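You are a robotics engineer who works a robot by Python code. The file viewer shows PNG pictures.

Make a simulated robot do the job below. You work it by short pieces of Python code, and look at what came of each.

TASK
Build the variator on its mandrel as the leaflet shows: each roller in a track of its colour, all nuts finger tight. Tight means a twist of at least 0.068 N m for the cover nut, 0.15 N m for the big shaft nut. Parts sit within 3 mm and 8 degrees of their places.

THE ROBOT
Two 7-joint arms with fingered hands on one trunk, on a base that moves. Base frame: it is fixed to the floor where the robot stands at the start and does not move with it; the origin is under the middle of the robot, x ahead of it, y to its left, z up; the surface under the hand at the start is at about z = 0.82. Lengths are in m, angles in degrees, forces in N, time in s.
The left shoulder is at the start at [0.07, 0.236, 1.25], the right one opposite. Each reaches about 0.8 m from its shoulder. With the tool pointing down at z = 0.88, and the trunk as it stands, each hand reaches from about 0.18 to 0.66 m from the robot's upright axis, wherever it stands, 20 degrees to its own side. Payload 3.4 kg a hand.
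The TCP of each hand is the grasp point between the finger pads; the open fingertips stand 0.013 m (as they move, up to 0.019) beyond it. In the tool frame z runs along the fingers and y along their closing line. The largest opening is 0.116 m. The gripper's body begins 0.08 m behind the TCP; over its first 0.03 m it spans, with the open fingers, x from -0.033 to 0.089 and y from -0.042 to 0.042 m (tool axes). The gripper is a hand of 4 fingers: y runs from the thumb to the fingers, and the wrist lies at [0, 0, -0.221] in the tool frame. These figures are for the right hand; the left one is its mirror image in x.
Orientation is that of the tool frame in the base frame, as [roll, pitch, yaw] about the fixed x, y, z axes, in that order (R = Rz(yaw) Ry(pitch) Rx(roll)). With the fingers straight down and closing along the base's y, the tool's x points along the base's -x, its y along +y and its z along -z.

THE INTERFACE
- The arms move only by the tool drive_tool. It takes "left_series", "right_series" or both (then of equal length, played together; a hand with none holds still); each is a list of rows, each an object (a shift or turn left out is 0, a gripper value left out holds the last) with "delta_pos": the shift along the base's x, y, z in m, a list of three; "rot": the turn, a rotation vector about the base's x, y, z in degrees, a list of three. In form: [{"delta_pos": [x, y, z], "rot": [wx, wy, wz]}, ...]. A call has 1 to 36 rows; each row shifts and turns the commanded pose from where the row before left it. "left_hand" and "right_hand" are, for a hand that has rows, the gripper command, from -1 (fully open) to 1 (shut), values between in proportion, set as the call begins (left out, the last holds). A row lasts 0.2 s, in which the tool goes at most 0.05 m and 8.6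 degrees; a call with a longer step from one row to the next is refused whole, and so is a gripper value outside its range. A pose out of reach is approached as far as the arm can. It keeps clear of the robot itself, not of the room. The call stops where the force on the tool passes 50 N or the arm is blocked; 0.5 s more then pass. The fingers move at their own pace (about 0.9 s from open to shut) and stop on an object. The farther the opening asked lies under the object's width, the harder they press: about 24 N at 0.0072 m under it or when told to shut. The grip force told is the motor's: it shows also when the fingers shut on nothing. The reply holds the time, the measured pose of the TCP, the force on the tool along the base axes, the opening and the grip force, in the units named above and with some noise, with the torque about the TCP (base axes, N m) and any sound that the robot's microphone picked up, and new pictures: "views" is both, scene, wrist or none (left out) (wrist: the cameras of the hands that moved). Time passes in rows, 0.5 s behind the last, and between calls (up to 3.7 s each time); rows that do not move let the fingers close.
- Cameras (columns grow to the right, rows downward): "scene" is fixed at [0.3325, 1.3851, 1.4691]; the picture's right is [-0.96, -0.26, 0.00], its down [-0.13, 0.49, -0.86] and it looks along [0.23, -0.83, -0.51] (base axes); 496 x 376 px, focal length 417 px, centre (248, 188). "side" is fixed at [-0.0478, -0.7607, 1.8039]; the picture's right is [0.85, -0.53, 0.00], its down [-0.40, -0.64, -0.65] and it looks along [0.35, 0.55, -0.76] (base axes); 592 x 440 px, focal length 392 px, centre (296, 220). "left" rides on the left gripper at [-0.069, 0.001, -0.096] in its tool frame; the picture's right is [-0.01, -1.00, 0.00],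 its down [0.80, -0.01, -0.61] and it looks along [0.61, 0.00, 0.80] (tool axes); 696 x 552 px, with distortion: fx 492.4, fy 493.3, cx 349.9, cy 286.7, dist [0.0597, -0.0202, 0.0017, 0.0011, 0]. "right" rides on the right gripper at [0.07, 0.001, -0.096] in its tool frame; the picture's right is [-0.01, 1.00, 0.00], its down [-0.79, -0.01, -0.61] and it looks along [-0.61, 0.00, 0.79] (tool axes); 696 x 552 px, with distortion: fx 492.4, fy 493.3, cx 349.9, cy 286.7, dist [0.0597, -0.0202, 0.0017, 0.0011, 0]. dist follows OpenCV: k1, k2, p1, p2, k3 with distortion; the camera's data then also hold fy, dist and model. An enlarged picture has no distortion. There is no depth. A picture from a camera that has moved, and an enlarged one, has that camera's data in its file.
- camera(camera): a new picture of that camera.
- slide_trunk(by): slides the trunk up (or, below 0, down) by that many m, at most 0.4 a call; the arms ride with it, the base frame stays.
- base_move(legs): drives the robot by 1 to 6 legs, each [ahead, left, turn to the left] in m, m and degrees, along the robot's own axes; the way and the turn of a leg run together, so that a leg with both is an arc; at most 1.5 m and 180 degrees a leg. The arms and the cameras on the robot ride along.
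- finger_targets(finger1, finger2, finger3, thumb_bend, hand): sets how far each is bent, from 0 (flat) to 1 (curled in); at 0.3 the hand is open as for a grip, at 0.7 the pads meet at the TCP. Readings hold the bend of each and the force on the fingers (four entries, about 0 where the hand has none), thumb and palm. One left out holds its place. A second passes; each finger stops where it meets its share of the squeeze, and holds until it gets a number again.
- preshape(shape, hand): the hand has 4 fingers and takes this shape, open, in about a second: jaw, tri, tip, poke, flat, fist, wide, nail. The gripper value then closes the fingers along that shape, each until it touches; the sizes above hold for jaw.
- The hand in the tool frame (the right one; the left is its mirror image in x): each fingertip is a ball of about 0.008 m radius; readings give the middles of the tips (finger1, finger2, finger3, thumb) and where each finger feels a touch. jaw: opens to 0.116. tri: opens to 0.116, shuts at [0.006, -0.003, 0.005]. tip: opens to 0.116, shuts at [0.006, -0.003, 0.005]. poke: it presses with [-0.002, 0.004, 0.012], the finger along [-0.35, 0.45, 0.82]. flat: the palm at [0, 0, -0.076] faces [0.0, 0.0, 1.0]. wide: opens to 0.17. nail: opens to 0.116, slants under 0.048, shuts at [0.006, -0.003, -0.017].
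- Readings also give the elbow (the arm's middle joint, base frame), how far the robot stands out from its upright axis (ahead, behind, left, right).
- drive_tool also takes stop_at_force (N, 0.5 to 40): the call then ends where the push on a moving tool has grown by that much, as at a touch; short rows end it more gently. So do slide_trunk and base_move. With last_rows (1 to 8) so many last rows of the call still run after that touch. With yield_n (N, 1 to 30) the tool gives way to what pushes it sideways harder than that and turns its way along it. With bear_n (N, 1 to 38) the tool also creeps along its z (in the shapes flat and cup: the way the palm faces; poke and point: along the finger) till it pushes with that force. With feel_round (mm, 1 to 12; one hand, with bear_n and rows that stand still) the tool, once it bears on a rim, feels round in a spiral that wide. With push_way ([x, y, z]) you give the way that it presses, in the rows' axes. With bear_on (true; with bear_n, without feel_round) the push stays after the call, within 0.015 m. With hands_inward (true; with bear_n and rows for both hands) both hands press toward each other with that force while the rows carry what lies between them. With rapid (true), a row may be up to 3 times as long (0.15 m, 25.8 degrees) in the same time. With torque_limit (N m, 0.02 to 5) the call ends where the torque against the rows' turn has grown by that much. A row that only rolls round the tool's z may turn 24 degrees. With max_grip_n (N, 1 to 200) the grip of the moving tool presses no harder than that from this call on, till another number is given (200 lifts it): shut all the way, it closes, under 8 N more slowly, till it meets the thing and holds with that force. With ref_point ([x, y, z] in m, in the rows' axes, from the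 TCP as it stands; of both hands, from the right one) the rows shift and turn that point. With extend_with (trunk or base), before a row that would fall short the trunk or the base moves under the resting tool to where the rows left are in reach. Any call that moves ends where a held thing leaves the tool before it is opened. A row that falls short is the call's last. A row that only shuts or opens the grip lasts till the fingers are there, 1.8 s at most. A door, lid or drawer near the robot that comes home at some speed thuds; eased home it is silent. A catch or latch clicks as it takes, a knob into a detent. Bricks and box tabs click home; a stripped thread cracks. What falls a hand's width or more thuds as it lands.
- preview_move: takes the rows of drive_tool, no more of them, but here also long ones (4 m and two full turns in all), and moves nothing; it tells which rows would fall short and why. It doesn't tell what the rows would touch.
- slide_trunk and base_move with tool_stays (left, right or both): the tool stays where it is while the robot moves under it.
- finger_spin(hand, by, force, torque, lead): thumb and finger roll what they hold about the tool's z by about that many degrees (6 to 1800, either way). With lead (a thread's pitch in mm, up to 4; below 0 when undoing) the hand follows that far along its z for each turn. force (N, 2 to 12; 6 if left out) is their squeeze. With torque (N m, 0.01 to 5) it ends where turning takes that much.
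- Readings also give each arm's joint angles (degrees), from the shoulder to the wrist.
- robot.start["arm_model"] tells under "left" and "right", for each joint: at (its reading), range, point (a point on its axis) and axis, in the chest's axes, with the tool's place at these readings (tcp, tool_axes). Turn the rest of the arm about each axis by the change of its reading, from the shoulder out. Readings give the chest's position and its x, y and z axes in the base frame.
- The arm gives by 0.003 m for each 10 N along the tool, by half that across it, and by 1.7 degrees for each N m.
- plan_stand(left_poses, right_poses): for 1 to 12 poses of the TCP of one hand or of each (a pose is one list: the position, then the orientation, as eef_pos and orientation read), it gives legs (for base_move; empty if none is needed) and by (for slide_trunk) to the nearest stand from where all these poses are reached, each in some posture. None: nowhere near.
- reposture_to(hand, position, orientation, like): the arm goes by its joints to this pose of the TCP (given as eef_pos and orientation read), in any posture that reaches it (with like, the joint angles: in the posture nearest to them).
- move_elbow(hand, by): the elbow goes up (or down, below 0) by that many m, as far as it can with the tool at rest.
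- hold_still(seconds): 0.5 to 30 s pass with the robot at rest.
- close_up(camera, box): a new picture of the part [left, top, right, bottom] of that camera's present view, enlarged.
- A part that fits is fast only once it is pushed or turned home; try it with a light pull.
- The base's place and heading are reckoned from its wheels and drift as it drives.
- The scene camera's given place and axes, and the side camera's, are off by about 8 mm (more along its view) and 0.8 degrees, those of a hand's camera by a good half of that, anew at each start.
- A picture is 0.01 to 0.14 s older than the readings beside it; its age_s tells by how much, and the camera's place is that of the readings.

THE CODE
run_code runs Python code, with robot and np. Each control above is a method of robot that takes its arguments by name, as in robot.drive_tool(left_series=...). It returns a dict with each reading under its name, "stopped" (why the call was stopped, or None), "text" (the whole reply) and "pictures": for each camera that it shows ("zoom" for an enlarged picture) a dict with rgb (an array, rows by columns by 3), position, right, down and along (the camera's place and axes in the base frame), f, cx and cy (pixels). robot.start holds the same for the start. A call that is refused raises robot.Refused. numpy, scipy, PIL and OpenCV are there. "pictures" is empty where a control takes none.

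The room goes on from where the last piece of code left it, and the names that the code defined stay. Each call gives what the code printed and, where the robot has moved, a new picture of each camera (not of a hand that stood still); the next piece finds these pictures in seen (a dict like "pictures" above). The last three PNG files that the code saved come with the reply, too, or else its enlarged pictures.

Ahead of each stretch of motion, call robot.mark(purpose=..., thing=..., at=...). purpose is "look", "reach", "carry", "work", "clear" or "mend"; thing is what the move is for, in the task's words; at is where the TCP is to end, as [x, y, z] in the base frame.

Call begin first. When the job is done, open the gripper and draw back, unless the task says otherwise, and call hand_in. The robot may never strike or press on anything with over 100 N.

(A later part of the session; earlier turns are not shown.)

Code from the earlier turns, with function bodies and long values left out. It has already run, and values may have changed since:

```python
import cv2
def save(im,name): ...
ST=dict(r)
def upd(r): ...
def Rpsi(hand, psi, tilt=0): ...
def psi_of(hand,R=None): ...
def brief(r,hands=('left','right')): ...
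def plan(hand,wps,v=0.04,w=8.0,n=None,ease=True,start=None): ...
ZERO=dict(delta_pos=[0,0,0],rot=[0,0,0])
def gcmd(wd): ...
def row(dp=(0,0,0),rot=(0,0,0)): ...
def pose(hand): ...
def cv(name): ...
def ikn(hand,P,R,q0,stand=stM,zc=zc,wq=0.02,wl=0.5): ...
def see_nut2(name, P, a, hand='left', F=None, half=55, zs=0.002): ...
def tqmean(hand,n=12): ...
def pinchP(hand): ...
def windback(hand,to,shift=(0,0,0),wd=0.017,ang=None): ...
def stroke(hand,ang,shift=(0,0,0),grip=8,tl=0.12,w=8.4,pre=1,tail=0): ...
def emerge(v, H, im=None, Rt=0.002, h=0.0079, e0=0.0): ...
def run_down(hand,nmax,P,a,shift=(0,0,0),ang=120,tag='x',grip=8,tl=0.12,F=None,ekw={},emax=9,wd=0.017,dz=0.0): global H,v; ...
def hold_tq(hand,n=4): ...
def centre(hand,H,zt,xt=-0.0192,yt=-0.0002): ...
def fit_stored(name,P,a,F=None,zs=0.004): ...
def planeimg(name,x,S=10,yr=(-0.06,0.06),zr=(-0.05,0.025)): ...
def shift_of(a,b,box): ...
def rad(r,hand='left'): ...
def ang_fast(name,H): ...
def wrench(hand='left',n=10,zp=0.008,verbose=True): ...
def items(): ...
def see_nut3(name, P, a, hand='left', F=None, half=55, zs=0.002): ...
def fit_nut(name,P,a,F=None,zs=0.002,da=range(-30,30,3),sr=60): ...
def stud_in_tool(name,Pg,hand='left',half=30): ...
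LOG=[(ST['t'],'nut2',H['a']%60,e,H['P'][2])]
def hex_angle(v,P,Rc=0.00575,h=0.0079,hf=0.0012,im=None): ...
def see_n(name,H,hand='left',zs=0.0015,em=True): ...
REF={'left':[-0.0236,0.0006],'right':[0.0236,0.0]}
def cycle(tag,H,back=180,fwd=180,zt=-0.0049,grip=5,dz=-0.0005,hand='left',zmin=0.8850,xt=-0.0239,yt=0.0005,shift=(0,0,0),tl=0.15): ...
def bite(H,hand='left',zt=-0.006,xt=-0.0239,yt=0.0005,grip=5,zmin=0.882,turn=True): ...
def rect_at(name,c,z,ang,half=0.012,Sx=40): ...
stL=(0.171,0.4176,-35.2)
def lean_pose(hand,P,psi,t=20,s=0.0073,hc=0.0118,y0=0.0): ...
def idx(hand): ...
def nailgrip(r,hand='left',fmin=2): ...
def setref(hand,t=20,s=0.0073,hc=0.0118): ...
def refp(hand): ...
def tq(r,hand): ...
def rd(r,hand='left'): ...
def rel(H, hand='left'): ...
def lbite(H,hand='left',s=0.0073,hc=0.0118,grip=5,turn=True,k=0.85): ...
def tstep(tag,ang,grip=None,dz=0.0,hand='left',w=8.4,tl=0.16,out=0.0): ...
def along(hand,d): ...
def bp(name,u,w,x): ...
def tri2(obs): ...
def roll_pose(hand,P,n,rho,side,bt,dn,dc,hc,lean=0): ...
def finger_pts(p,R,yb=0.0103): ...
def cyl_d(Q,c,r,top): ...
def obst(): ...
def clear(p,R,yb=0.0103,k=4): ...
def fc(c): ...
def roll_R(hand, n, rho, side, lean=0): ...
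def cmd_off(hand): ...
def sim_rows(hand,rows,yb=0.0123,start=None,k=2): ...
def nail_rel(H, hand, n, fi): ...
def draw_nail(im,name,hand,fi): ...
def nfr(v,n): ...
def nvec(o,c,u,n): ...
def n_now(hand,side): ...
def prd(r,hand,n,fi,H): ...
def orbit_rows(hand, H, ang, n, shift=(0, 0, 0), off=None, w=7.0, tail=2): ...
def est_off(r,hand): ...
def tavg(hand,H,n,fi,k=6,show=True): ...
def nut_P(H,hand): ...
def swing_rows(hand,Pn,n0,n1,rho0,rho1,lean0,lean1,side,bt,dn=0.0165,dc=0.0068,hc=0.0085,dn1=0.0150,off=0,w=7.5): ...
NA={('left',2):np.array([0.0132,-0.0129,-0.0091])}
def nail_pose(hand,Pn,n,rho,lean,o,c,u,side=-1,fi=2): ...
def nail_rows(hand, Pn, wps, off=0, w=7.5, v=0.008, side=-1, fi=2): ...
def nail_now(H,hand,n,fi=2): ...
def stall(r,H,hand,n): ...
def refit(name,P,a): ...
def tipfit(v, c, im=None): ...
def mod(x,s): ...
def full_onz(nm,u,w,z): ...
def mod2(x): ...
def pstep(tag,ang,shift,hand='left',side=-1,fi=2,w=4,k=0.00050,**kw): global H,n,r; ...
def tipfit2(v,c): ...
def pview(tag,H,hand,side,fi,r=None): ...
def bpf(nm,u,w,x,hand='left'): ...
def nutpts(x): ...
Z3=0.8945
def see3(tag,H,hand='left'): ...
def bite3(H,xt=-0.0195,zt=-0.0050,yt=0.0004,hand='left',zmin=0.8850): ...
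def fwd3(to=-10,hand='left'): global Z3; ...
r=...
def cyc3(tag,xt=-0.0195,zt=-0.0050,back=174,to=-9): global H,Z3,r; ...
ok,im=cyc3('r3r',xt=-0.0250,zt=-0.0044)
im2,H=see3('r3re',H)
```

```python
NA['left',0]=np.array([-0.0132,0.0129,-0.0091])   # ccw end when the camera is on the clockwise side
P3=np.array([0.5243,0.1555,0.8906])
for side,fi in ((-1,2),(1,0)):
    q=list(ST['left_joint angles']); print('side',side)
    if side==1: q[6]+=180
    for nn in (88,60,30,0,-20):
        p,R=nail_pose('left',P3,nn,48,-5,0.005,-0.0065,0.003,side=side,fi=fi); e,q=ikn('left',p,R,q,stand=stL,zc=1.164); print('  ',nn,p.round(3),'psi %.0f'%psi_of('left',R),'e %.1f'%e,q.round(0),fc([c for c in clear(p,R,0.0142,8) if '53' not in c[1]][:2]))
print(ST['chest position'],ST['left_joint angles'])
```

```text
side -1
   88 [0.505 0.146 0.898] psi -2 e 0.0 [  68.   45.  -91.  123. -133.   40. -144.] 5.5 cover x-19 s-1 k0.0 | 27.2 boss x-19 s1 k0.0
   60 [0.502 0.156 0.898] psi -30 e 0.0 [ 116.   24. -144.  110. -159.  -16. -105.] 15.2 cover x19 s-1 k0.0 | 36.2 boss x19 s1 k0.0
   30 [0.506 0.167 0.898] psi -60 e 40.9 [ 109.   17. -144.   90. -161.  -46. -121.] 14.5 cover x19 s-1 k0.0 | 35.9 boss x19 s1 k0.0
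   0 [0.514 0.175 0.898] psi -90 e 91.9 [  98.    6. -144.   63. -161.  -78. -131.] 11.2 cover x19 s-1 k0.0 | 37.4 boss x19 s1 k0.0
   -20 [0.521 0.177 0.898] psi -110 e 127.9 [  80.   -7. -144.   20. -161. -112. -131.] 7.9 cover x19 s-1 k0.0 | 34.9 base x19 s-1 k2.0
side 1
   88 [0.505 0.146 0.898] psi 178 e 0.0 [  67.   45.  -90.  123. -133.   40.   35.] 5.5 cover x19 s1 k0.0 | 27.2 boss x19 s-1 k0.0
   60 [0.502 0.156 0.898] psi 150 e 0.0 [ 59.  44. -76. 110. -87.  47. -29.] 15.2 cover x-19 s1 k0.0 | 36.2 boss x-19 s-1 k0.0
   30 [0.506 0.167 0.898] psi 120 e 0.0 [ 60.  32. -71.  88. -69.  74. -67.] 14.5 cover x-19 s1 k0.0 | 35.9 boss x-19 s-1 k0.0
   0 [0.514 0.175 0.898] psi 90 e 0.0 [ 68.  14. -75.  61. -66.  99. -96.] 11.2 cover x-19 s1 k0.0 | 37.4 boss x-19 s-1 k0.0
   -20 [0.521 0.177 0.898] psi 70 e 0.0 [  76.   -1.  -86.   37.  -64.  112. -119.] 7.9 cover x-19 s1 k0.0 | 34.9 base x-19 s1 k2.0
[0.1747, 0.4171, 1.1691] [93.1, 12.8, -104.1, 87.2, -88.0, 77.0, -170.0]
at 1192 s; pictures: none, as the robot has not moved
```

```python
def finger_pts(p,R,yb=0.0103):
    out=[]
    for x in (-0.019,0.019):
        for s in (-1,1):
            K_=np.array([[x,s*yb,-0.018],[x,s*(yb+0.016),-0.0275],[x,s*(yb+0.044),-0.044],[x,s*0.035,-0.09]]); rr=[0.008,0.0092,0.0105,0.012]
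            for i in range(3):
                for t in np.linspace(0,1,7): out.append(np.r_[p+R.apply(K_[i]+(K_[i+1]-K_[i])*t),rr[i]+(rr[i+1]-rr[i])*t,x,s,i+t])
    return np.array(out)
p0,R0=pose('left'); P3=nut_P(H,'left'); P3[2]=0.8907
def vpose(psi,z,tilt=2): 
    R=Rpsi('left',psi,tilt); return P3+[0,0,z]-R.apply([-0.022,0,-0.0045]),R
pe,Re=nail_pose('left',P3,89,48,-5,0.0095,-0.0065,0.0055,side=1,fi=0)
pm,Rm_=nail_pose('left',P3,62,36,-4,0.012,-0.0065,0.016,side=1,fi=0)
rows=[ZERO]+plan('left',[vpose(5,0.010),vpose(95,0.016),(pm,Rm_),(pe,Re)],v=0.02,w=8.0)
print(len(rows),robot.preview_move(left_series=rows)['text'][:200]); sim_rows('left',rows,0.0142)
```

```text
28 every row is in reach
left fingertips at the last pose, as now bent (base frame): [[0.524, 0.167, 0.906], [0.486, 0.167, 0.911], [0.486, 0.159, 0.92], [0.524, 0.156, 0.917]]
   0 [0.5509 0.1515 0.8866] 2.5 cover x-19 s1 k0.0 | 3.4 nut53 x-19 s1 k0.0
   1 [0.5498 0.1532 0.8901] 4.4 stud53 x-19 s1 k0.0 | 5.5 nut53 x-19 s1 k0.0
   2 [0.5475 0.1565 0.8962] 7.5 stud53 x-19 s1 k0.0 | 10.2 nut53 x-19 s1 k0.0
   3 [0.5453 0.159  0.8977] 8.6 stud53 x-19 s1 k0.0 | 11.5 nut53 x-19 s1 k0.0
   4 [0.5432 0.1615 0.8987] 9.3 stud53 x-19 s1 k0.0 | 12.3 nut53 x-19 s1 k0.0
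   5 [0.5411 0.1639 0.8994] 9.8 stud53 x-19 s1 k0.0 | 12.9 nut53 x-19 s1 k0.0
   6 [0.539  0.1663 0.9   ] 10.1 stud53 x-19 s1 k0.0 | 13.4 nut53 x-19 s1 k0.0
   7 [0.5369 0.1686 0.9005] 10.4 stud53 x-19 s1 k0.0 | 13.8 nut53 x-19 s1 k0.0
   8 [0.5349 0.1707 0.9009] 10.8 stud53 x-19 s1 k0.0 | 14.1 nut53 x-19 s1 k0.0
   9 [0.5328 0.1726 0.9012] 11.2 stud53 x-19 s1 k0.0 | 14.5 nut53 x-19 s1 k0.0
   10 [0.5308 0.1742 0.9015] 11.7 stud53 x-19 s1 k0.0 | 15.0 nut53 x-19 s1 k0.0
   11 [0.5288 0.1756 0.9018] 12.4 stud53 x-19 s1 k0.0 | 15.6 nut53 x-19 s1 k0.0
   12 [0.5268 0.1766 0.9021] 12.8 stud53 x-19 s-1 k0.0 | 16.0 nut53 x-19 s-1 k0.0
   13 [0.5248 0.1772 0.9025] 12.6 stud53 x-19 s-1 k0.0 | 16.0 nut53 x-19 s-1 k0.0
   14 [0.5228 0.1774 0.903 ] 12.5 stud53 x-19 s-1 k0.0 | 16.1 nut53 x-19 s-1 k0.0
   15 [0.5206 0.177  0.9036] 13.1 stud53 x-19 s-1 k0.0 | 17.1 nut53 x-19 s-1 k0.0
   16 [0.5181 0.176  0.9043] 14.1 stud53 x-19 s-1 k0.0 | 18.3 nut53 x-19 s-1 k0.0
   17 [0.5155 0.1745 0.905 ] 15.2 stud53 x-19 s-1 k0.0 | 18.4 nut53 x-19 s1 k0.0
   18 [0.513  0.1726 0.9058] 16.2 stud53 x-19 s1 k0.0 | 18.0 nut53 x-19 s1 k0.0
   19 [0.5106 0.1704 0.9064] 15.7 stud53 x-19 s1 k0.0 | 17.4 nut53 x-19 s1 k0.0
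   20 [0.5086 0.1679 0.907 ] 15.1 stud53 x-19 s1 k0.0 | 16.7 nut53 x-19 s1 k0.0
   21 [0.507  0.1654 0.9075] 14.4 stud53 x-19 s1 k0.0 | 15.8 nut53 x-19 s1 k0.0
   22 [0.5059 0.1629 0.9078] 13.8 stud53 x-19 s1 k0.0 | 14.9 nut53 x-19 s1 k0.0
   23 [0.5056 0.1605 0.9078] 13.3 stud53 x-19 s1 k0.0 | 14.0 nut53 x-19 s1 k0.0
   24 [0.5055 0.1578 0.9067] 12.2 stud53 x-19 s1 k0.0 | 12.5 nut53 x-19 s1 k0.0
   25 [0.5054 0.1547 0.9046] 10.1 nut53 x-19 s1 k0.0 | 10.6 stud53 x-19 s1 k0.0
   26 [0.5054 0.1515 0.9021] 7.5 nut53 x-19 s1 k0.0 | 9.0 stud53 x-19 s1 k0.0
   27 [0.5054 0.1498 0.9008] 6.3 nut53 x-19 s1 k0.0 | 7.3 ear53 x-19 s1 k0.0
at 1192 s; pictures: scene, side
```

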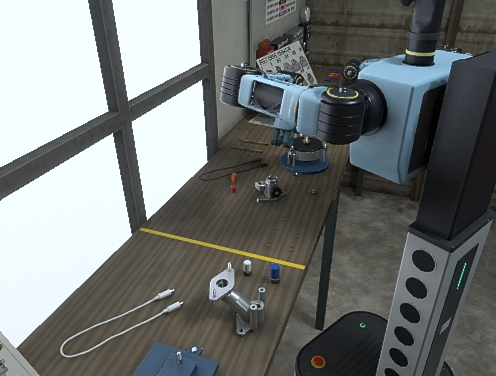

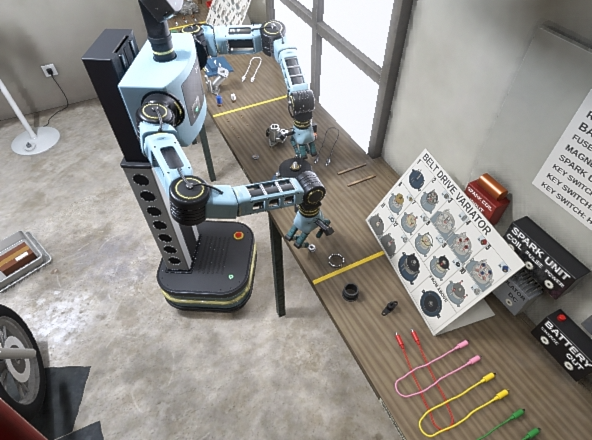

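```python
robot.mark(purpose='reach',thing='small flange nut 3',at=[float(x) for x in pe])
r=upd(robot.drive_tool(left_series=rows+[ZERO],left_hand=gcmd(0.012))); brief(r,('left',)); ZF=0.8909; H['P']=P3.copy()
im,H=pview('s3a',H,'left',1,0,r); n=n_now('left',1); print('nail end',(nail_now(H,'left',n,0)*1000).round(1)); print(tipfit2(cv('s3a'),H['P'])); save(cv2.resize(im,None,fx=1.4,fy=1.4),'a.png')
```

```text
left [0.5042, 0.15, 0.9012] [-132.3, -5.2, 178.8] psi 178.8 F [0.7, 0.6, -0.5] M [-0.01, -0.03, 0.03] w 0.0128 gf 0.0 q [77.2, 43.3, -100.7, 123.9, -137.0, 37.0, 45.3]
  > left joints allow a turn about the tool's z of: [270.0, -200.0]
track6 [0.5257 0.1557 0.8909] ang 58.7 lean(x,y) 0.0 0.0 inl 55/63 med 0.61
in tool [-21.7  11.1   0.8]
nut [0.5257 0.1557 0.8909] a 57.5 (q 3.1) lead -1.3 in tool [-21.7  11.1   0.9] e None
   ball [15.9 -1.9 10.3] flat lag -1.3
t 1198.8 [0.5042, 0.15, 0.9012] n 88.8 F(out,cw,up) [ 0.6  0.7 -0.5] inst [ 0.6  0.7 -0.5] Mz 0.022 ff [0.1, 0.1, 0.1, 0.0, 0.0, 0.0] gf 0.0 
   tip [-18.9  14.3 -17.7] touch-tip None touch on nut None others None
nail end [ 8.6 -8.   6.1]
(np.float32(35.01049), np.float64(0.0037600000000000016), np.float64(-2.710505431213761e-20))
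at 1199 s; pictures: scene, left, side, a.png
```

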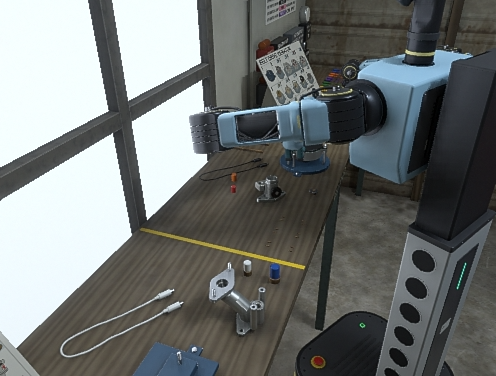

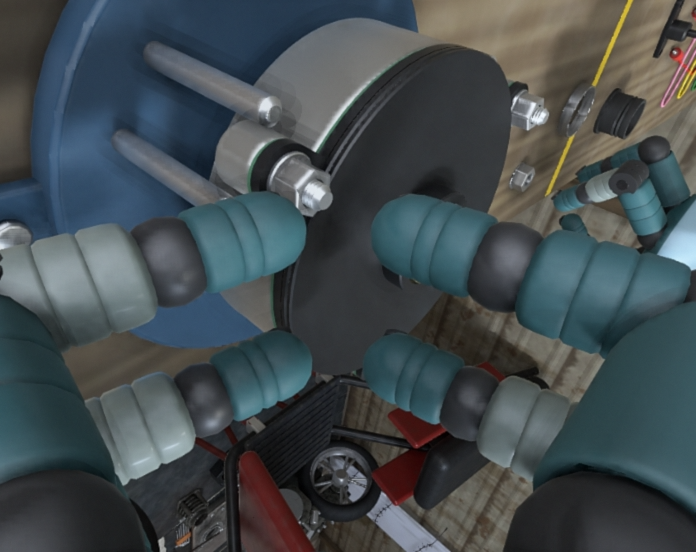

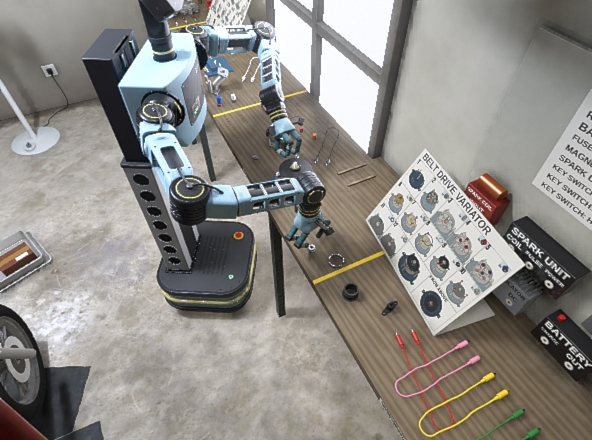

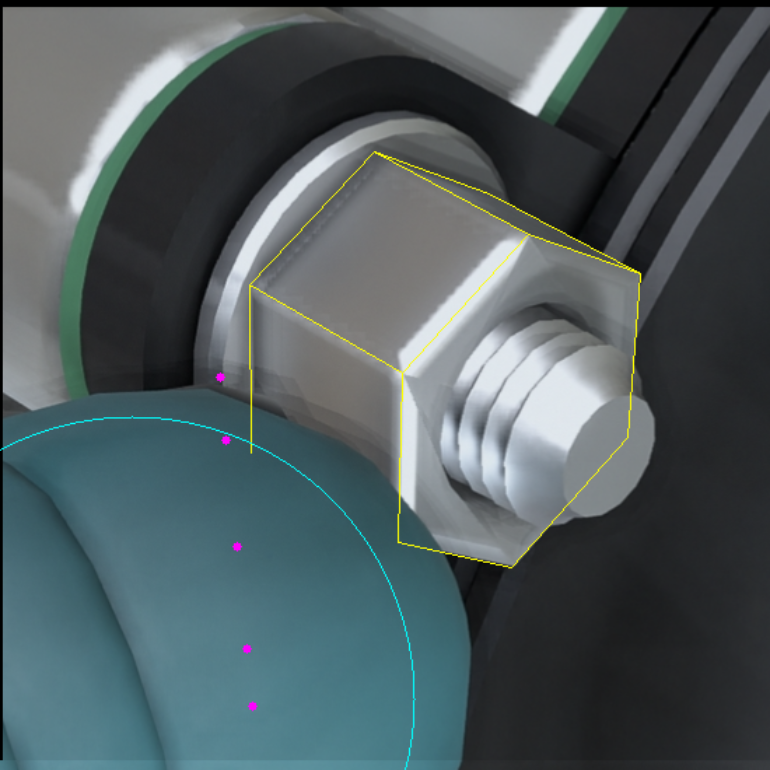

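```python
robot.mark(purpose='work',thing='small flange nut 3',at=[0.505,0.143,0.898])
r=upd(robot.drive_tool(left_series=[row(nvec(-0.0022,0.0012,-0.0032,n),(0,0,-1)),row(nvec(-0.0045,0,-0.0008,n)),row(nvec(-0.0045,0.0003,-0.0008,n)),ZERO,ZERO],max_grip_n=200))
im,H=pview('s3b',H,'left',1,0,r); n=n_now('left',1); print('nail end',(nail_now(H,'left',n,0)*1000).round(1)); save(cv2.resize(im,None,fx=1.4,fy=1.4),'a.png')
```

```text
track6 [0.5251 0.1553 0.8909] ang 58.9 lean(x,y) 0.0 0.0 inl 44/53 med 0.66
in tool [-19.4  11.2  -4.8]
nut [0.5251 0.1553 0.8909] a 57.5 (q 3.1) lead -0.9 in tool [-19.4  11.2  -4.8] e None
   ball [12.6  0.4  6.7] flat lag -0.9
t 1200.4 [0.5053, 0.1446, 0.8964] n 88.4 F(out,cw,up) [13.4 -2.7  3. ] inst [15.3 -4.3  3.3] Mz 0.023 ff [16.0, 0.0, 0.0, 0.0, 0.0, 0.1] gf 0.2 
   tip [-19.2  14.8 -18.6] touch-tip [ 0.6 -2.8  8.1] touch on nut [ 4.7 -0.5  3.3] others []
nail end [ 4.3 -6.1  2.2]
at 1200 s; pictures: scene, left, side, a.png
```

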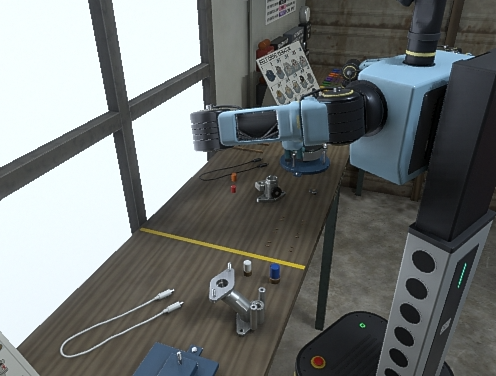

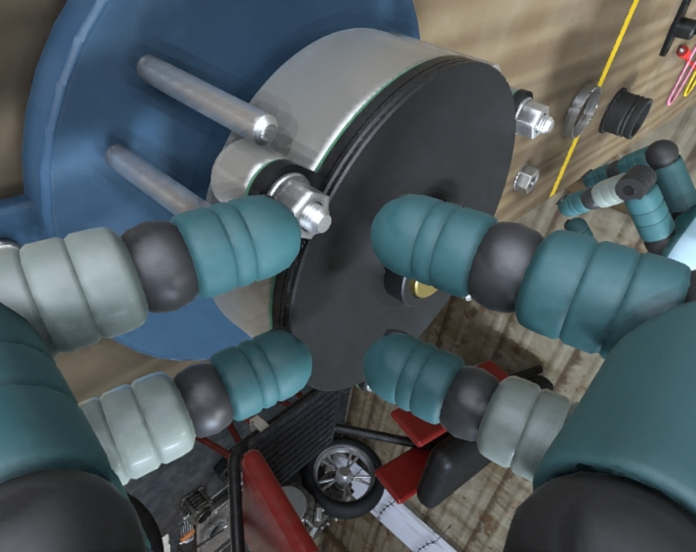

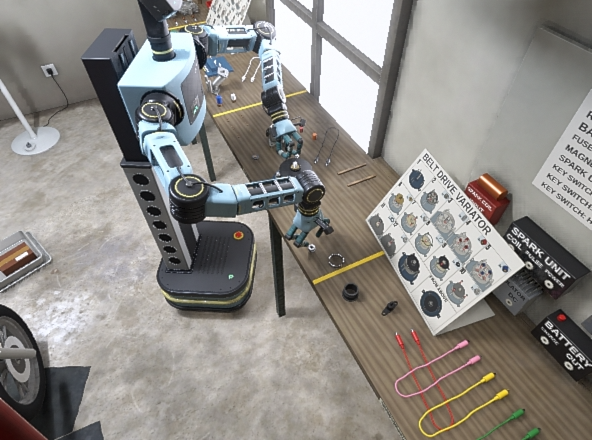

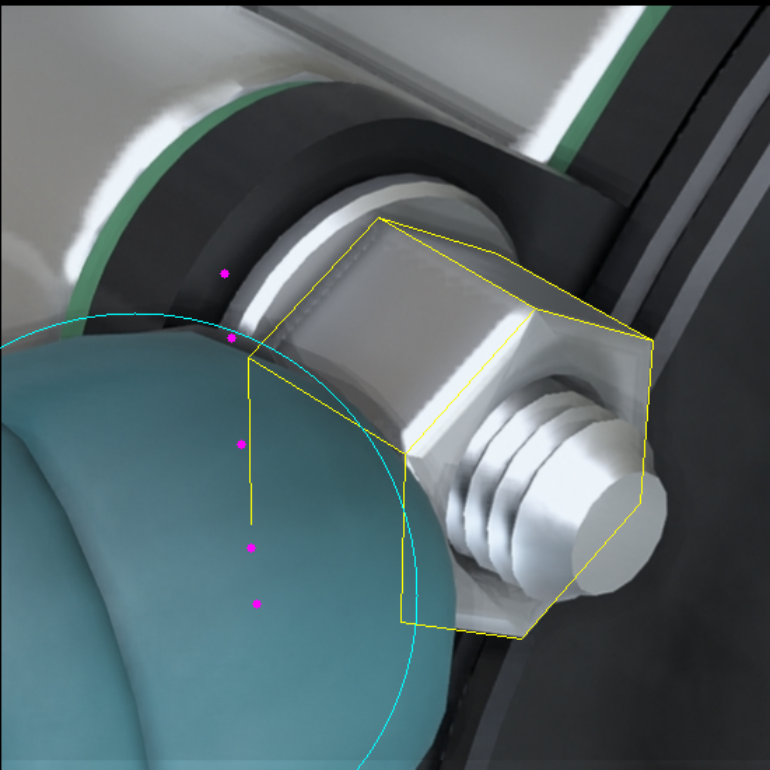

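```python
import inspect
robot.mark(purpose='work',thing='third small flange nut: tighten',at=[0.505,0.152,0.896])
im=pstep('p3a',25,(0,0,0),hand='left',side=1,fi=0,w=5); save(im,'a.png') if False else None
import PIL.Image as PI
print(type(im))
im.save('a.png') if hasattr(im,'save') else PI.fromarray(im).save('a.png')
```

```text
track6 [0.5228 0.1546 0.8909] ang 28.1 lean(x,y) 0.0 0.0 inl 37/47 med 0.54
in tool [-15.5  11.6  -5.4]
nut [0.5229 0.1546 0.8909] a 26.5 (q 3.1) lead -6.6 in tool [-15.6  11.6  -5.4] e None
   ball [11.9  4.3  6.2] flat lag -6.6
t 1202.2 [0.5028, 0.1505, 0.897] n 63.1 F(out,cw,up) [13.   0.5  3.1] inst [9.5 1.3 1.3] Mz -0.047 ff [2.8, 0.0, 0.1, 0.1, 0.0, 0.0] gf 0.0 
   tip [-19.2  14.8 -18.6] touch-tip [ 2.4 -1.   7.1] touch on nut [6.  1.5 2.4] others []
   nail end [ 3.6 -2.2  1.8] [88.0, 40.6, -109.2, 110.2, -73.3, 27.0, -26.4] w 0.0139
   force 13.0 N heading 61.0, flat 56.5, twist if at the corner 0.043
<class 'numpy.ndarray'>
at 1203 s; pictures: scene, left, side, a.png
```

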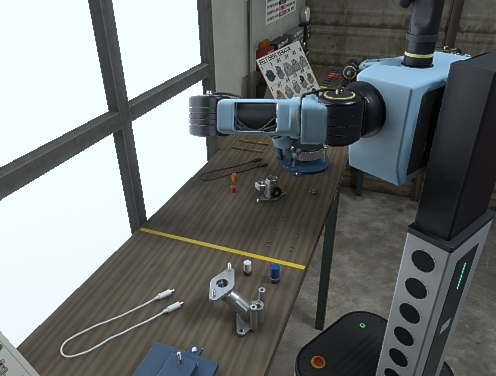

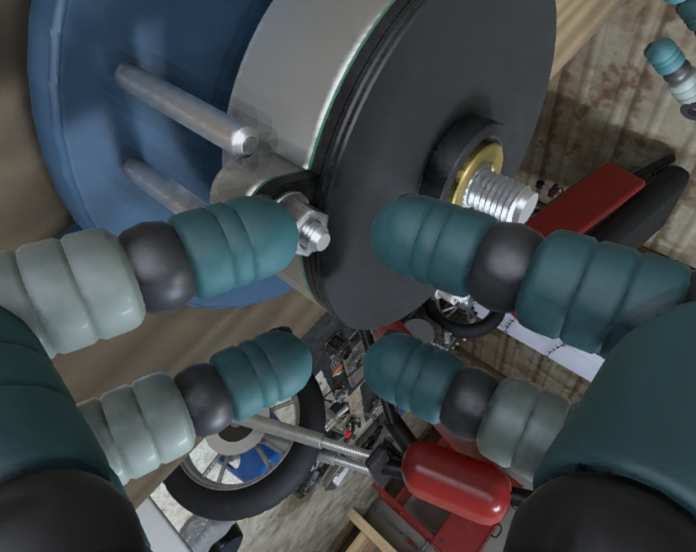

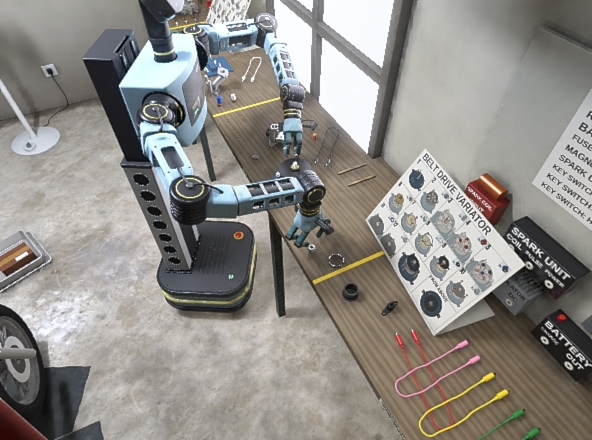

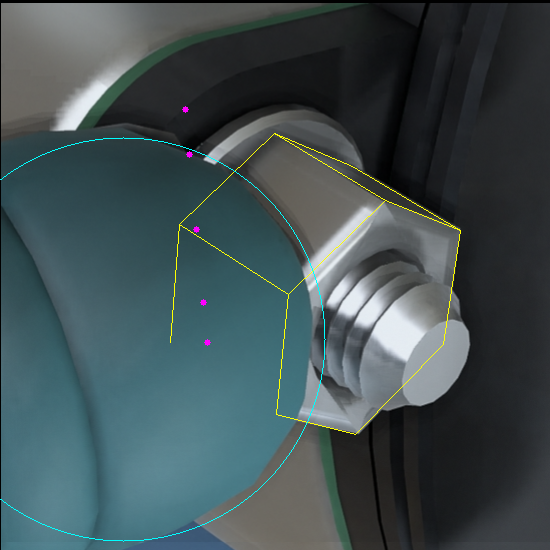

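```python
im=pstep('p3b',18,(0,-4,0),hand='left',side=1,fi=0,w=4.5); PI.fromarray(im).save('a.png')
```

```text
track6 [0.5233 0.1547 0.8909] ang 20.3 lean(x,y) 0.0 0.0 inl 50/60 med 0.61
in tool [-22.5  11.9  -5.9]
nut [0.5233 0.1547 0.8909] a 20.0 (q 3.5) lead 4.8 in tool [-22.6  11.9  -6. ] e None
   ball [12.1 -2.4  6.2] flat lag 4.8
t 1208.4 [0.4986, 0.1614, 0.8971] n 45.2 F(out,cw,up) [11.  -2.9  2.5] inst [10.6 -2.8  2.4] Mz 0.022 ff [0.0, 0.0, 0.0, 0.0, 0.0, 0.0] gf 0.0 
   tip [-19.5  15.6 -18.9] touch-tip None touch on nut None others None
   nail end [ 3.  -9.2  2.3] [79.9, 38.3, -98.5, 100.1, -58.3, 46.0, -55.6] w 0.0138
   force 11.4 N heading 59.9, flat 50.0, twist if at the corner 0.042
at 1209 s; pictures: scene, left, side, a.png
```

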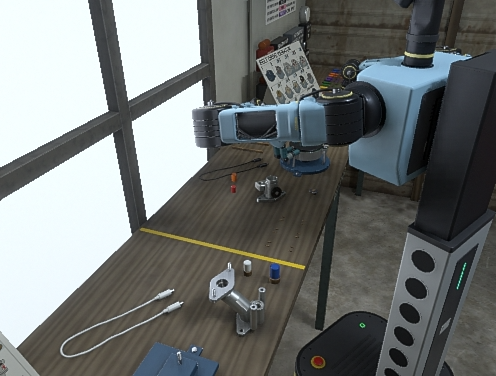

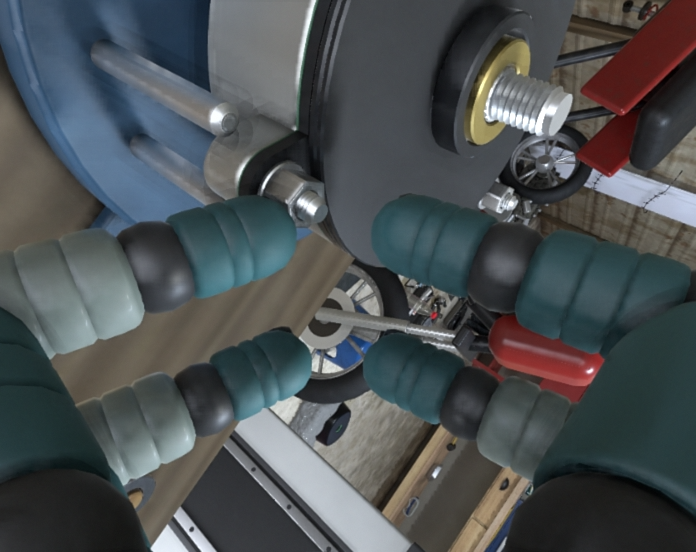

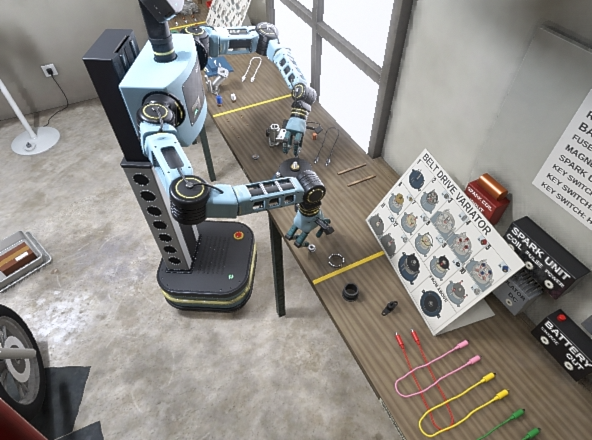

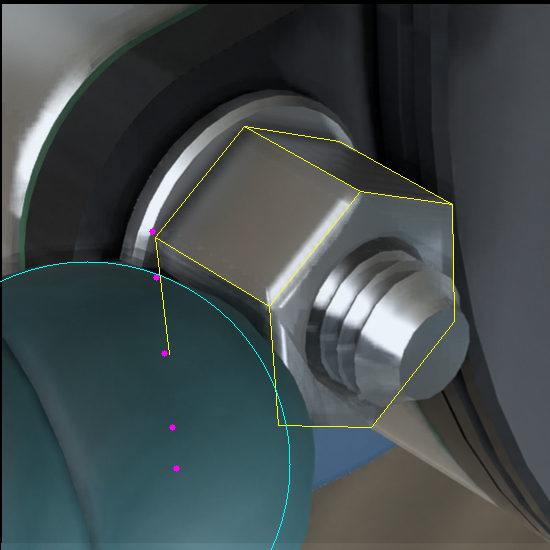

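```python
im=pstep('p3c',3,(-4,1.0,-1.2),hand='left',side=1,fi=0,w=3); PI.fromarray(im).save('a.png')
```

```text
track6 [0.5233 0.1544 0.8909] ang 17.9 lean(x,y) 0.0 0.0 inl 46/52 med 0.52
in tool [-22.3  12.8  -7.4]
nut [0.5233 0.1544 0.8909] a 17.5 (q 3.5) lead 5.0 in tool [-22.3  12.8  -7.4] e None
   ball [11.4 -2.9  7. ] flat lag 5.0
t 1214.3 [0.4976, 0.1613, 0.8965] n 42.5 F(out,cw,up) [14.8 -4.4  3.7] inst [19.3 -6.7  4.6] Mz -0.055 ff [4.2, 0.0, 0.0, 0.0, 0.0, 0.1] gf 0.1 
   tip [-18.8  15.5 -20.3] touch-tip [-1.8  0.4  7.9] touch on nut [ 5.8 -1.6  1.2] others []
   nail end [ 1.3 -9.   1.9] [79.0, 37.0, -97.4, 98.0, -57.0, 48.4, -59.0] w 0.0143
   force 15.5 N heading 59.1, flat 47.5, twist if at the corner 0.059
at 1215 s; pictures: scene, side, a.png
```

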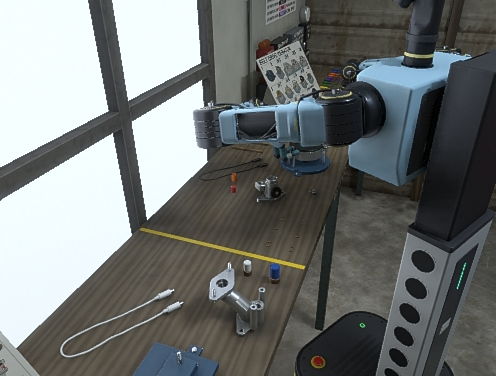

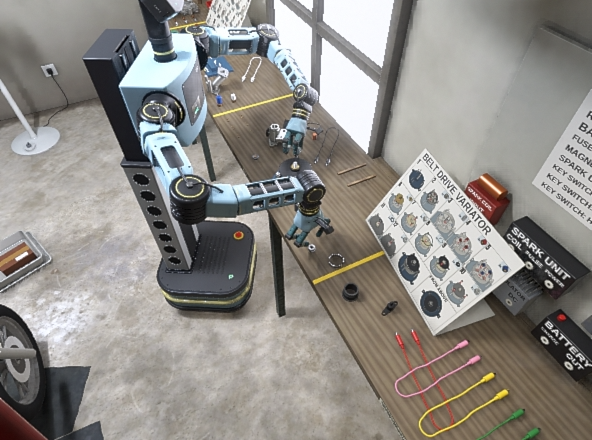

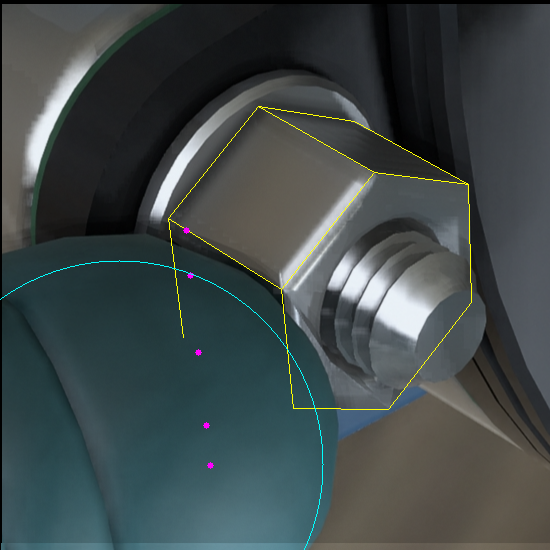

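```python
print(NA)
robot.mark(purpose='mend',thing='third small flange nut: seat the nail anew on its flat',at=[0.502,0.165,0.898])
r=upd(robot.drive_tool(left_series=[row(nvec(0.007,-0.002,0.001,n),(0,0,0)),row(nvec(0.007,0.0,0.0015,n),(0,0,0)),ZERO,ZERO]))
im,H=pview('p3d',H,'left',1,0,r); n=n_now('left',1); print('nail end',(nail_now(H,'left',n,0)*1000).round(1),ST['left_width']); PI.fromarray(im).save('a.png')
```

```text
{('left', 2): array([ 0.0132, -0.0129, -0.0091]), ('right', 1): array([-0.0132,  0.0129, -0.0091]), ('right', 2): array([-0.0132, -0.0129, -0.0091]), ('left', 0): array([-0.0132,  0.0129, -0.0091])}
track6 [0.5245 0.156  0.8909] ang 17.7 lean(x,y) 0.0 0.0 inl 52/61 med 0.38
in tool [-24.1   9.6  -3.9]
nut [0.5245 0.156  0.8909] a 17.0 (q 2.6) lead 5.3 in tool [-24.1   9.6  -3.9] e None
   ball [12.8 -5.1  5.7] flat lag 5.3
t 1216.7 [0.5011, 0.1679, 0.8973] n 41.7 F(out,cw,up) [ 1.1 -0.4  0.2] inst [ 0.1 -0.1  0.1] Mz 0.008 ff [0.1, 0.1, 0.1, 0.0, 0.1, 0.1] gf 0.1 
   tip [-18.5  14.3 -16.9] touch-tip None touch on nut None others None
nail end [  6.1 -10.7   2. ] 0.0124
at 1217 s; pictures: scene, left, side, a.png
```

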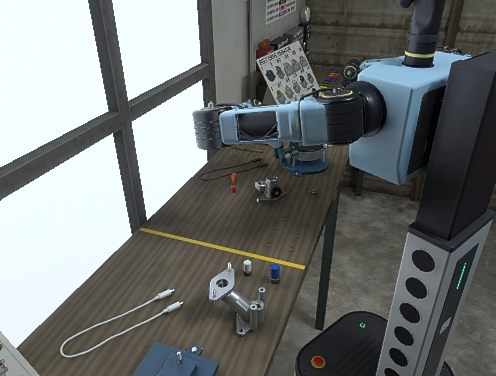

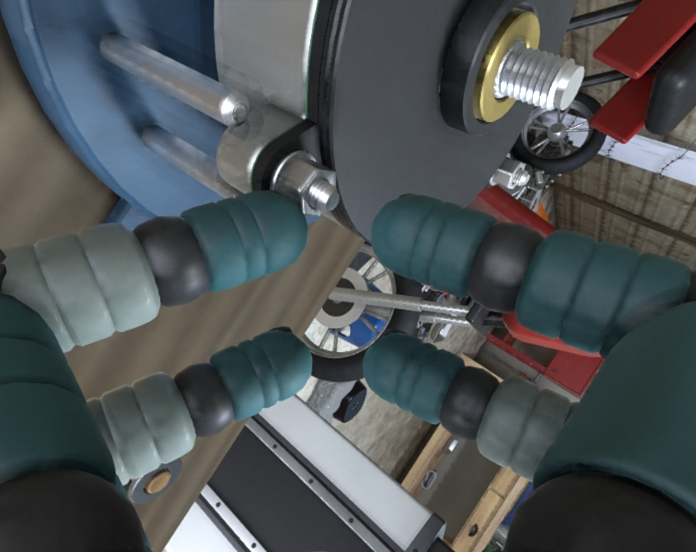

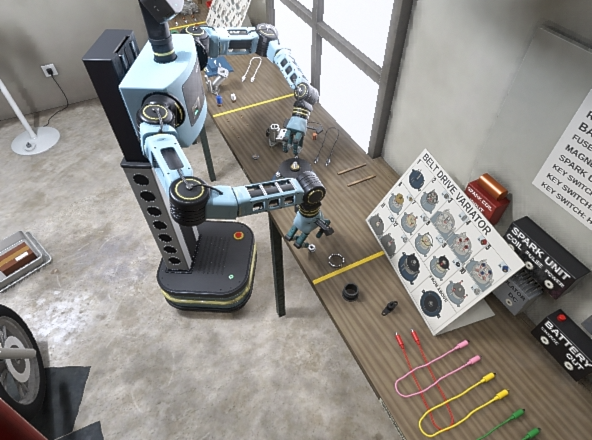

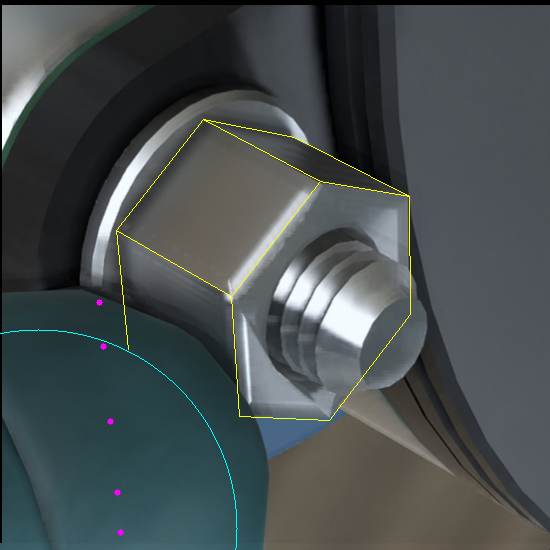

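```python
Pn=nut_P(H) if False else H['p']+H['R'].apply(H['t'][0])
print(Pn)
rows,pe=nail_rows('left',Pn,[(44.5,48,-5,0.008,-0.008,0.003),(47,48,-5,0.007,-0.0066,0.0028)],side=1,fi=0)
r=upd(robot.drive_tool(left_series=rows+[ZERO,ZERO]))
im,H=pview('p3e',H,'left',1,0,r); n=n_now('left',1); print('nail end',(nail_now(H,'left',n,0)*1000).round(1),ST['left_width']); PI.fromarray(im).save('a.png')
```

```text
[0.5245 0.156  0.8909]
track6 [0.5247 0.1559 0.8909] ang 18.7 lean(x,y) 0.0 0.0 inl 40/49 med 0.62
in tool [-19.3  10.1  -2.7]
nut [0.5247 0.1559 0.8909] a 17.5 (q 2.7) lead 0.4 in tool [-19.3  10.1  -2.7] e None
   ball [13.4 -0.2  6.4] flat lag 0.4
t 1217.6 [0.5042, 0.1624, 0.8978] n 47.1 F(out,cw,up) [-0.1  0.3  0.2] inst [ 0.8 -0.3  0.2] Mz 0.002 ff [0.1, 0.0, 0.1, 0.0, 0.0, 0.1] gf 0.0 
   tip [-18.5  14.3 -16.9] touch-tip None touch on nut None others None
nail end [ 6.7 -5.9  2.7] 0.0123
at 1218 s; pictures: scene, left, side, a.png
```

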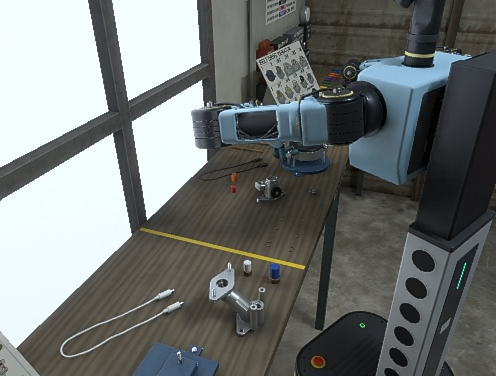

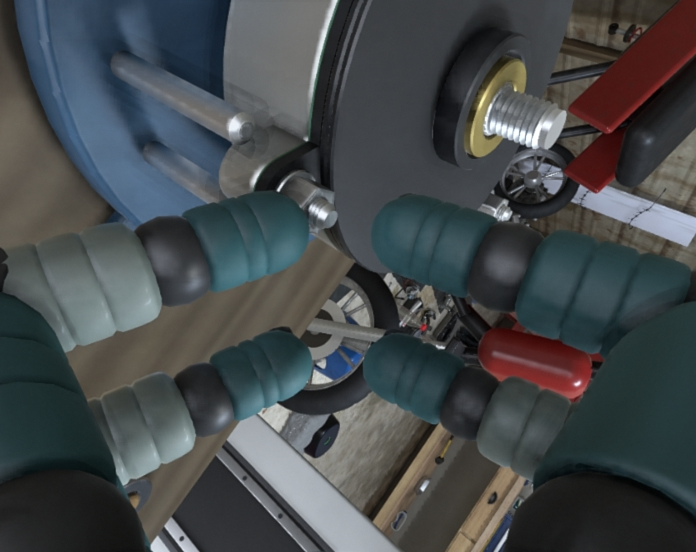

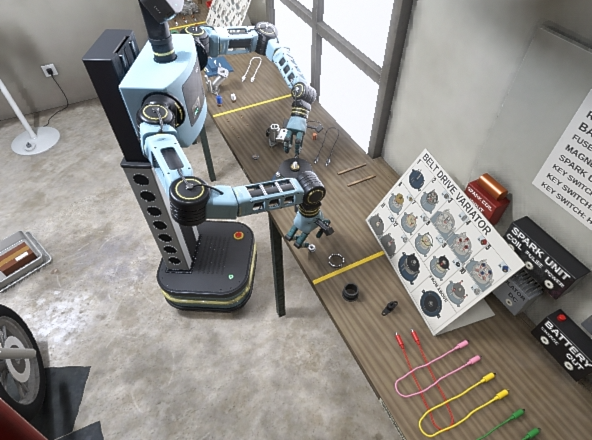

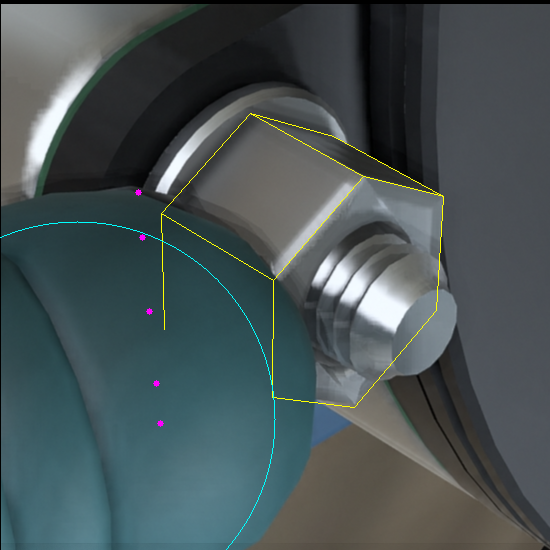

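```python
robot.mark(purpose='work',thing='third small flange nut: tighten',at=[0.503,0.161,0.897])
r=upd(robot.drive_tool(left_series=[row(nvec(-0.006,-0.0003,-0.0012,n),(0,0,0)),row(nvec(-0.0055,-0.0002,-0.0018,n),(0,0,0)),ZERO,ZERO]))
im,H=pview('p3f',H,'left',1,0,r); n=n_now('left',1); print('nail end',(nail_now(H,'left',n,0)*1000).round(1),ST['left_width']); stall(r,H,'left',n); PI.fromarray(im).save('a.png')
```

```text
track6 [0.5227 0.1554 0.8909] ang 17.4 lean(x,y) 0.0 0.0 inl 36/50 med 0.49
in tool [-18.3  11.   -4.9]
nut [0.5227 0.1554 0.8909] a 17.0 (q 2.3) lead -0.6 in tool [-18.3  11.   -4.9] e None
   ball [11.8  2.6  7.2] flat lag -0.6
t 1219.0 [0.5008, 0.1599, 0.8973] n 47.6 F(out,cw,up) [14.2 -1.8  3.3] inst [16.3 -2.7  4.1] Mz -0.021 ff [15.9, 0.1, 0.0, 0.0, 0.0, 0.0] gf 0.1 
   tip [-20.2  13.5 -18.6] touch-tip [ 2.6 -0.8  7.5] touch on nut [ 5.7 -0.4  3. ] others []
nail end [ 4.4 -5.   1.9] 0.0131
   force 14.3 N heading 54.7, flat 47.0, twist if at the corner 0.050
at 1219 s; pictures: scene, side, a.png
```

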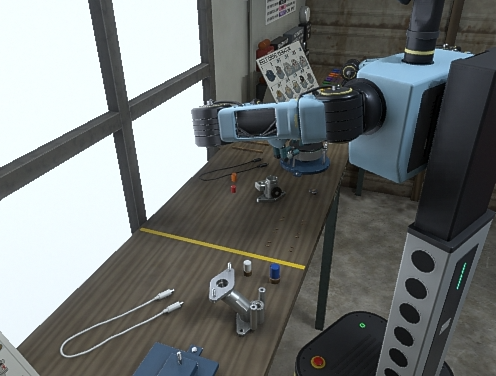

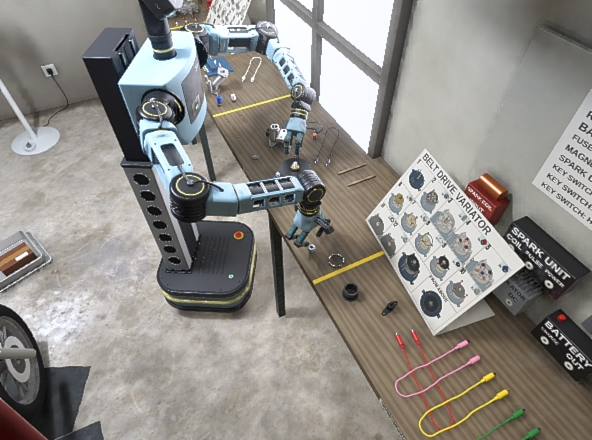

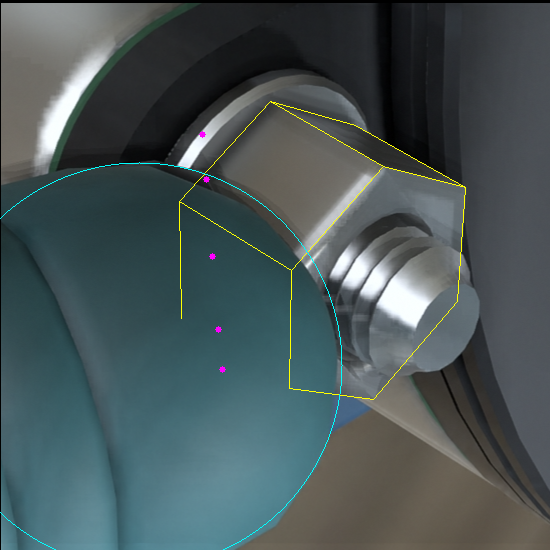

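```python
im=pstep('p3g',15,(-1,-0.5,0),hand='left',side=1,fi=0,w=4); PI.fromarray(im).save('a.png')
```

```text
track6 [0.5219 0.1554 0.8909] ang -3.4 lean(x,y) 0.0 0.0 inl 27/38 med 0.59
in tool [-15.8  12.6  -5.4]
nut [0.5219 0.1554 0.8909] a 57.5 (q 3.1) lead -5.3 in tool [-15.8  12.6  -5.4] e None
   ball [12.9  3.9  6. ] flat lag -5.3
t 1220.9 [0.5032, 0.1619, 0.8977] n 32.8 F(out,cw,up) [19.  -0.3  5.6] inst [12.7  1.9  2.1] Mz -0.071 ff [0.0, 0.1, 0.0, 0.0, 0.1, 0.1] gf 0.1 
   tip [-19.1  16.5 -19.2] touch-tip None touch on nut None others None
   nail end [ 3.  -2.4  2.5] [76.8, 32.7, -94.5, 89.6, -54.0, 58.8, -70.3] w 0.014
   force 19.0 N heading 33.7, flat 27.5, twist if at the corner 0.065
at 1222 s; pictures: scene, left, side, a.png
```

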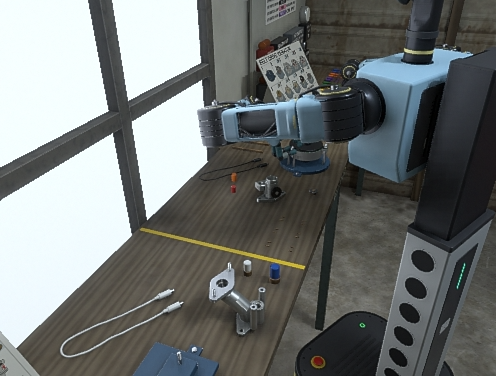

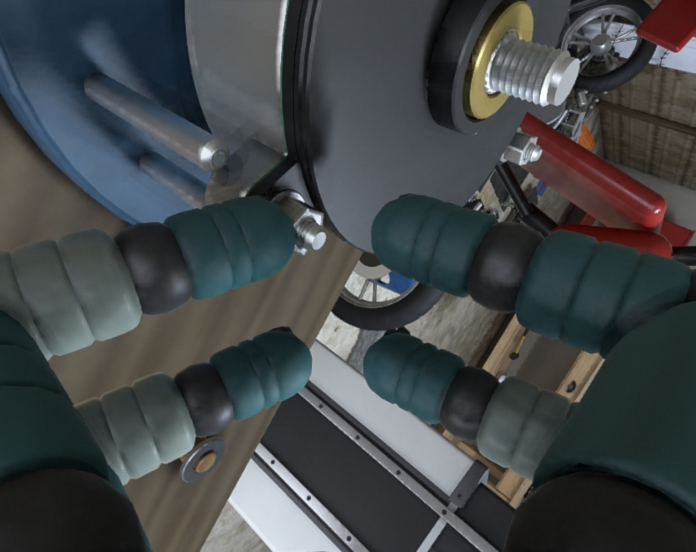

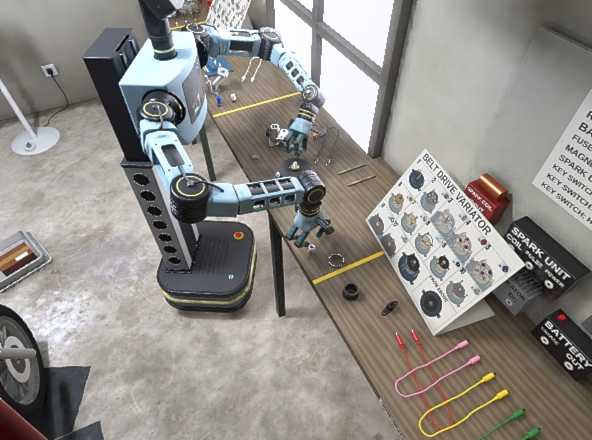

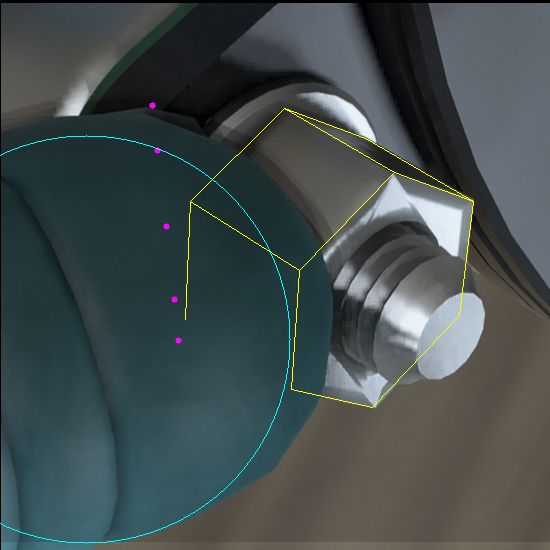

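```python
im=pstep('p3h',14,(1,-2,0),hand='left',side=1,fi=0,w=4); PI.fromarray(im).save('a.png')
```

```text
track6 [0.5229 0.1547 0.8909] ang 50.4 lean(x,y) 0.0 0.0 inl 44/57 med 0.65
in tool [-21.4  12.2  -6.2]
nut [0.5229 0.1547 0.8909] a 50.0 (q 3.5) lead 1.0 in tool [-21.5  12.2  -6.2] e None
   ball [12.5 -1.8  5.8] flat lag 1.0
t 1227.2 [0.5039, 0.1703, 0.8966] n 19.0 F(out,cw,up) [14.  -2.2  2.6] inst [14.8 -1.4  2.8] Mz -0.026 ff [3.8, 0.0, 0.0, 0.1, 0.0, 0.0] gf 0.1 
   tip [-19.1  16.5 -19.2] touch-tip [-1.9 -1.3  7.5] touch on nut [ 6.1 -0.3  1.6] others []
   nail end [ 2.6 -8.1  2.2] [76.3, 26.3, -92.9, 79.0, -51.4, 72.7, -82.6] w 0.0137
   force 14.2 N heading 27.8, flat 20.0, twist if at the corner 0.050
at 1228 s; pictures: scene, left, side, a.png
```

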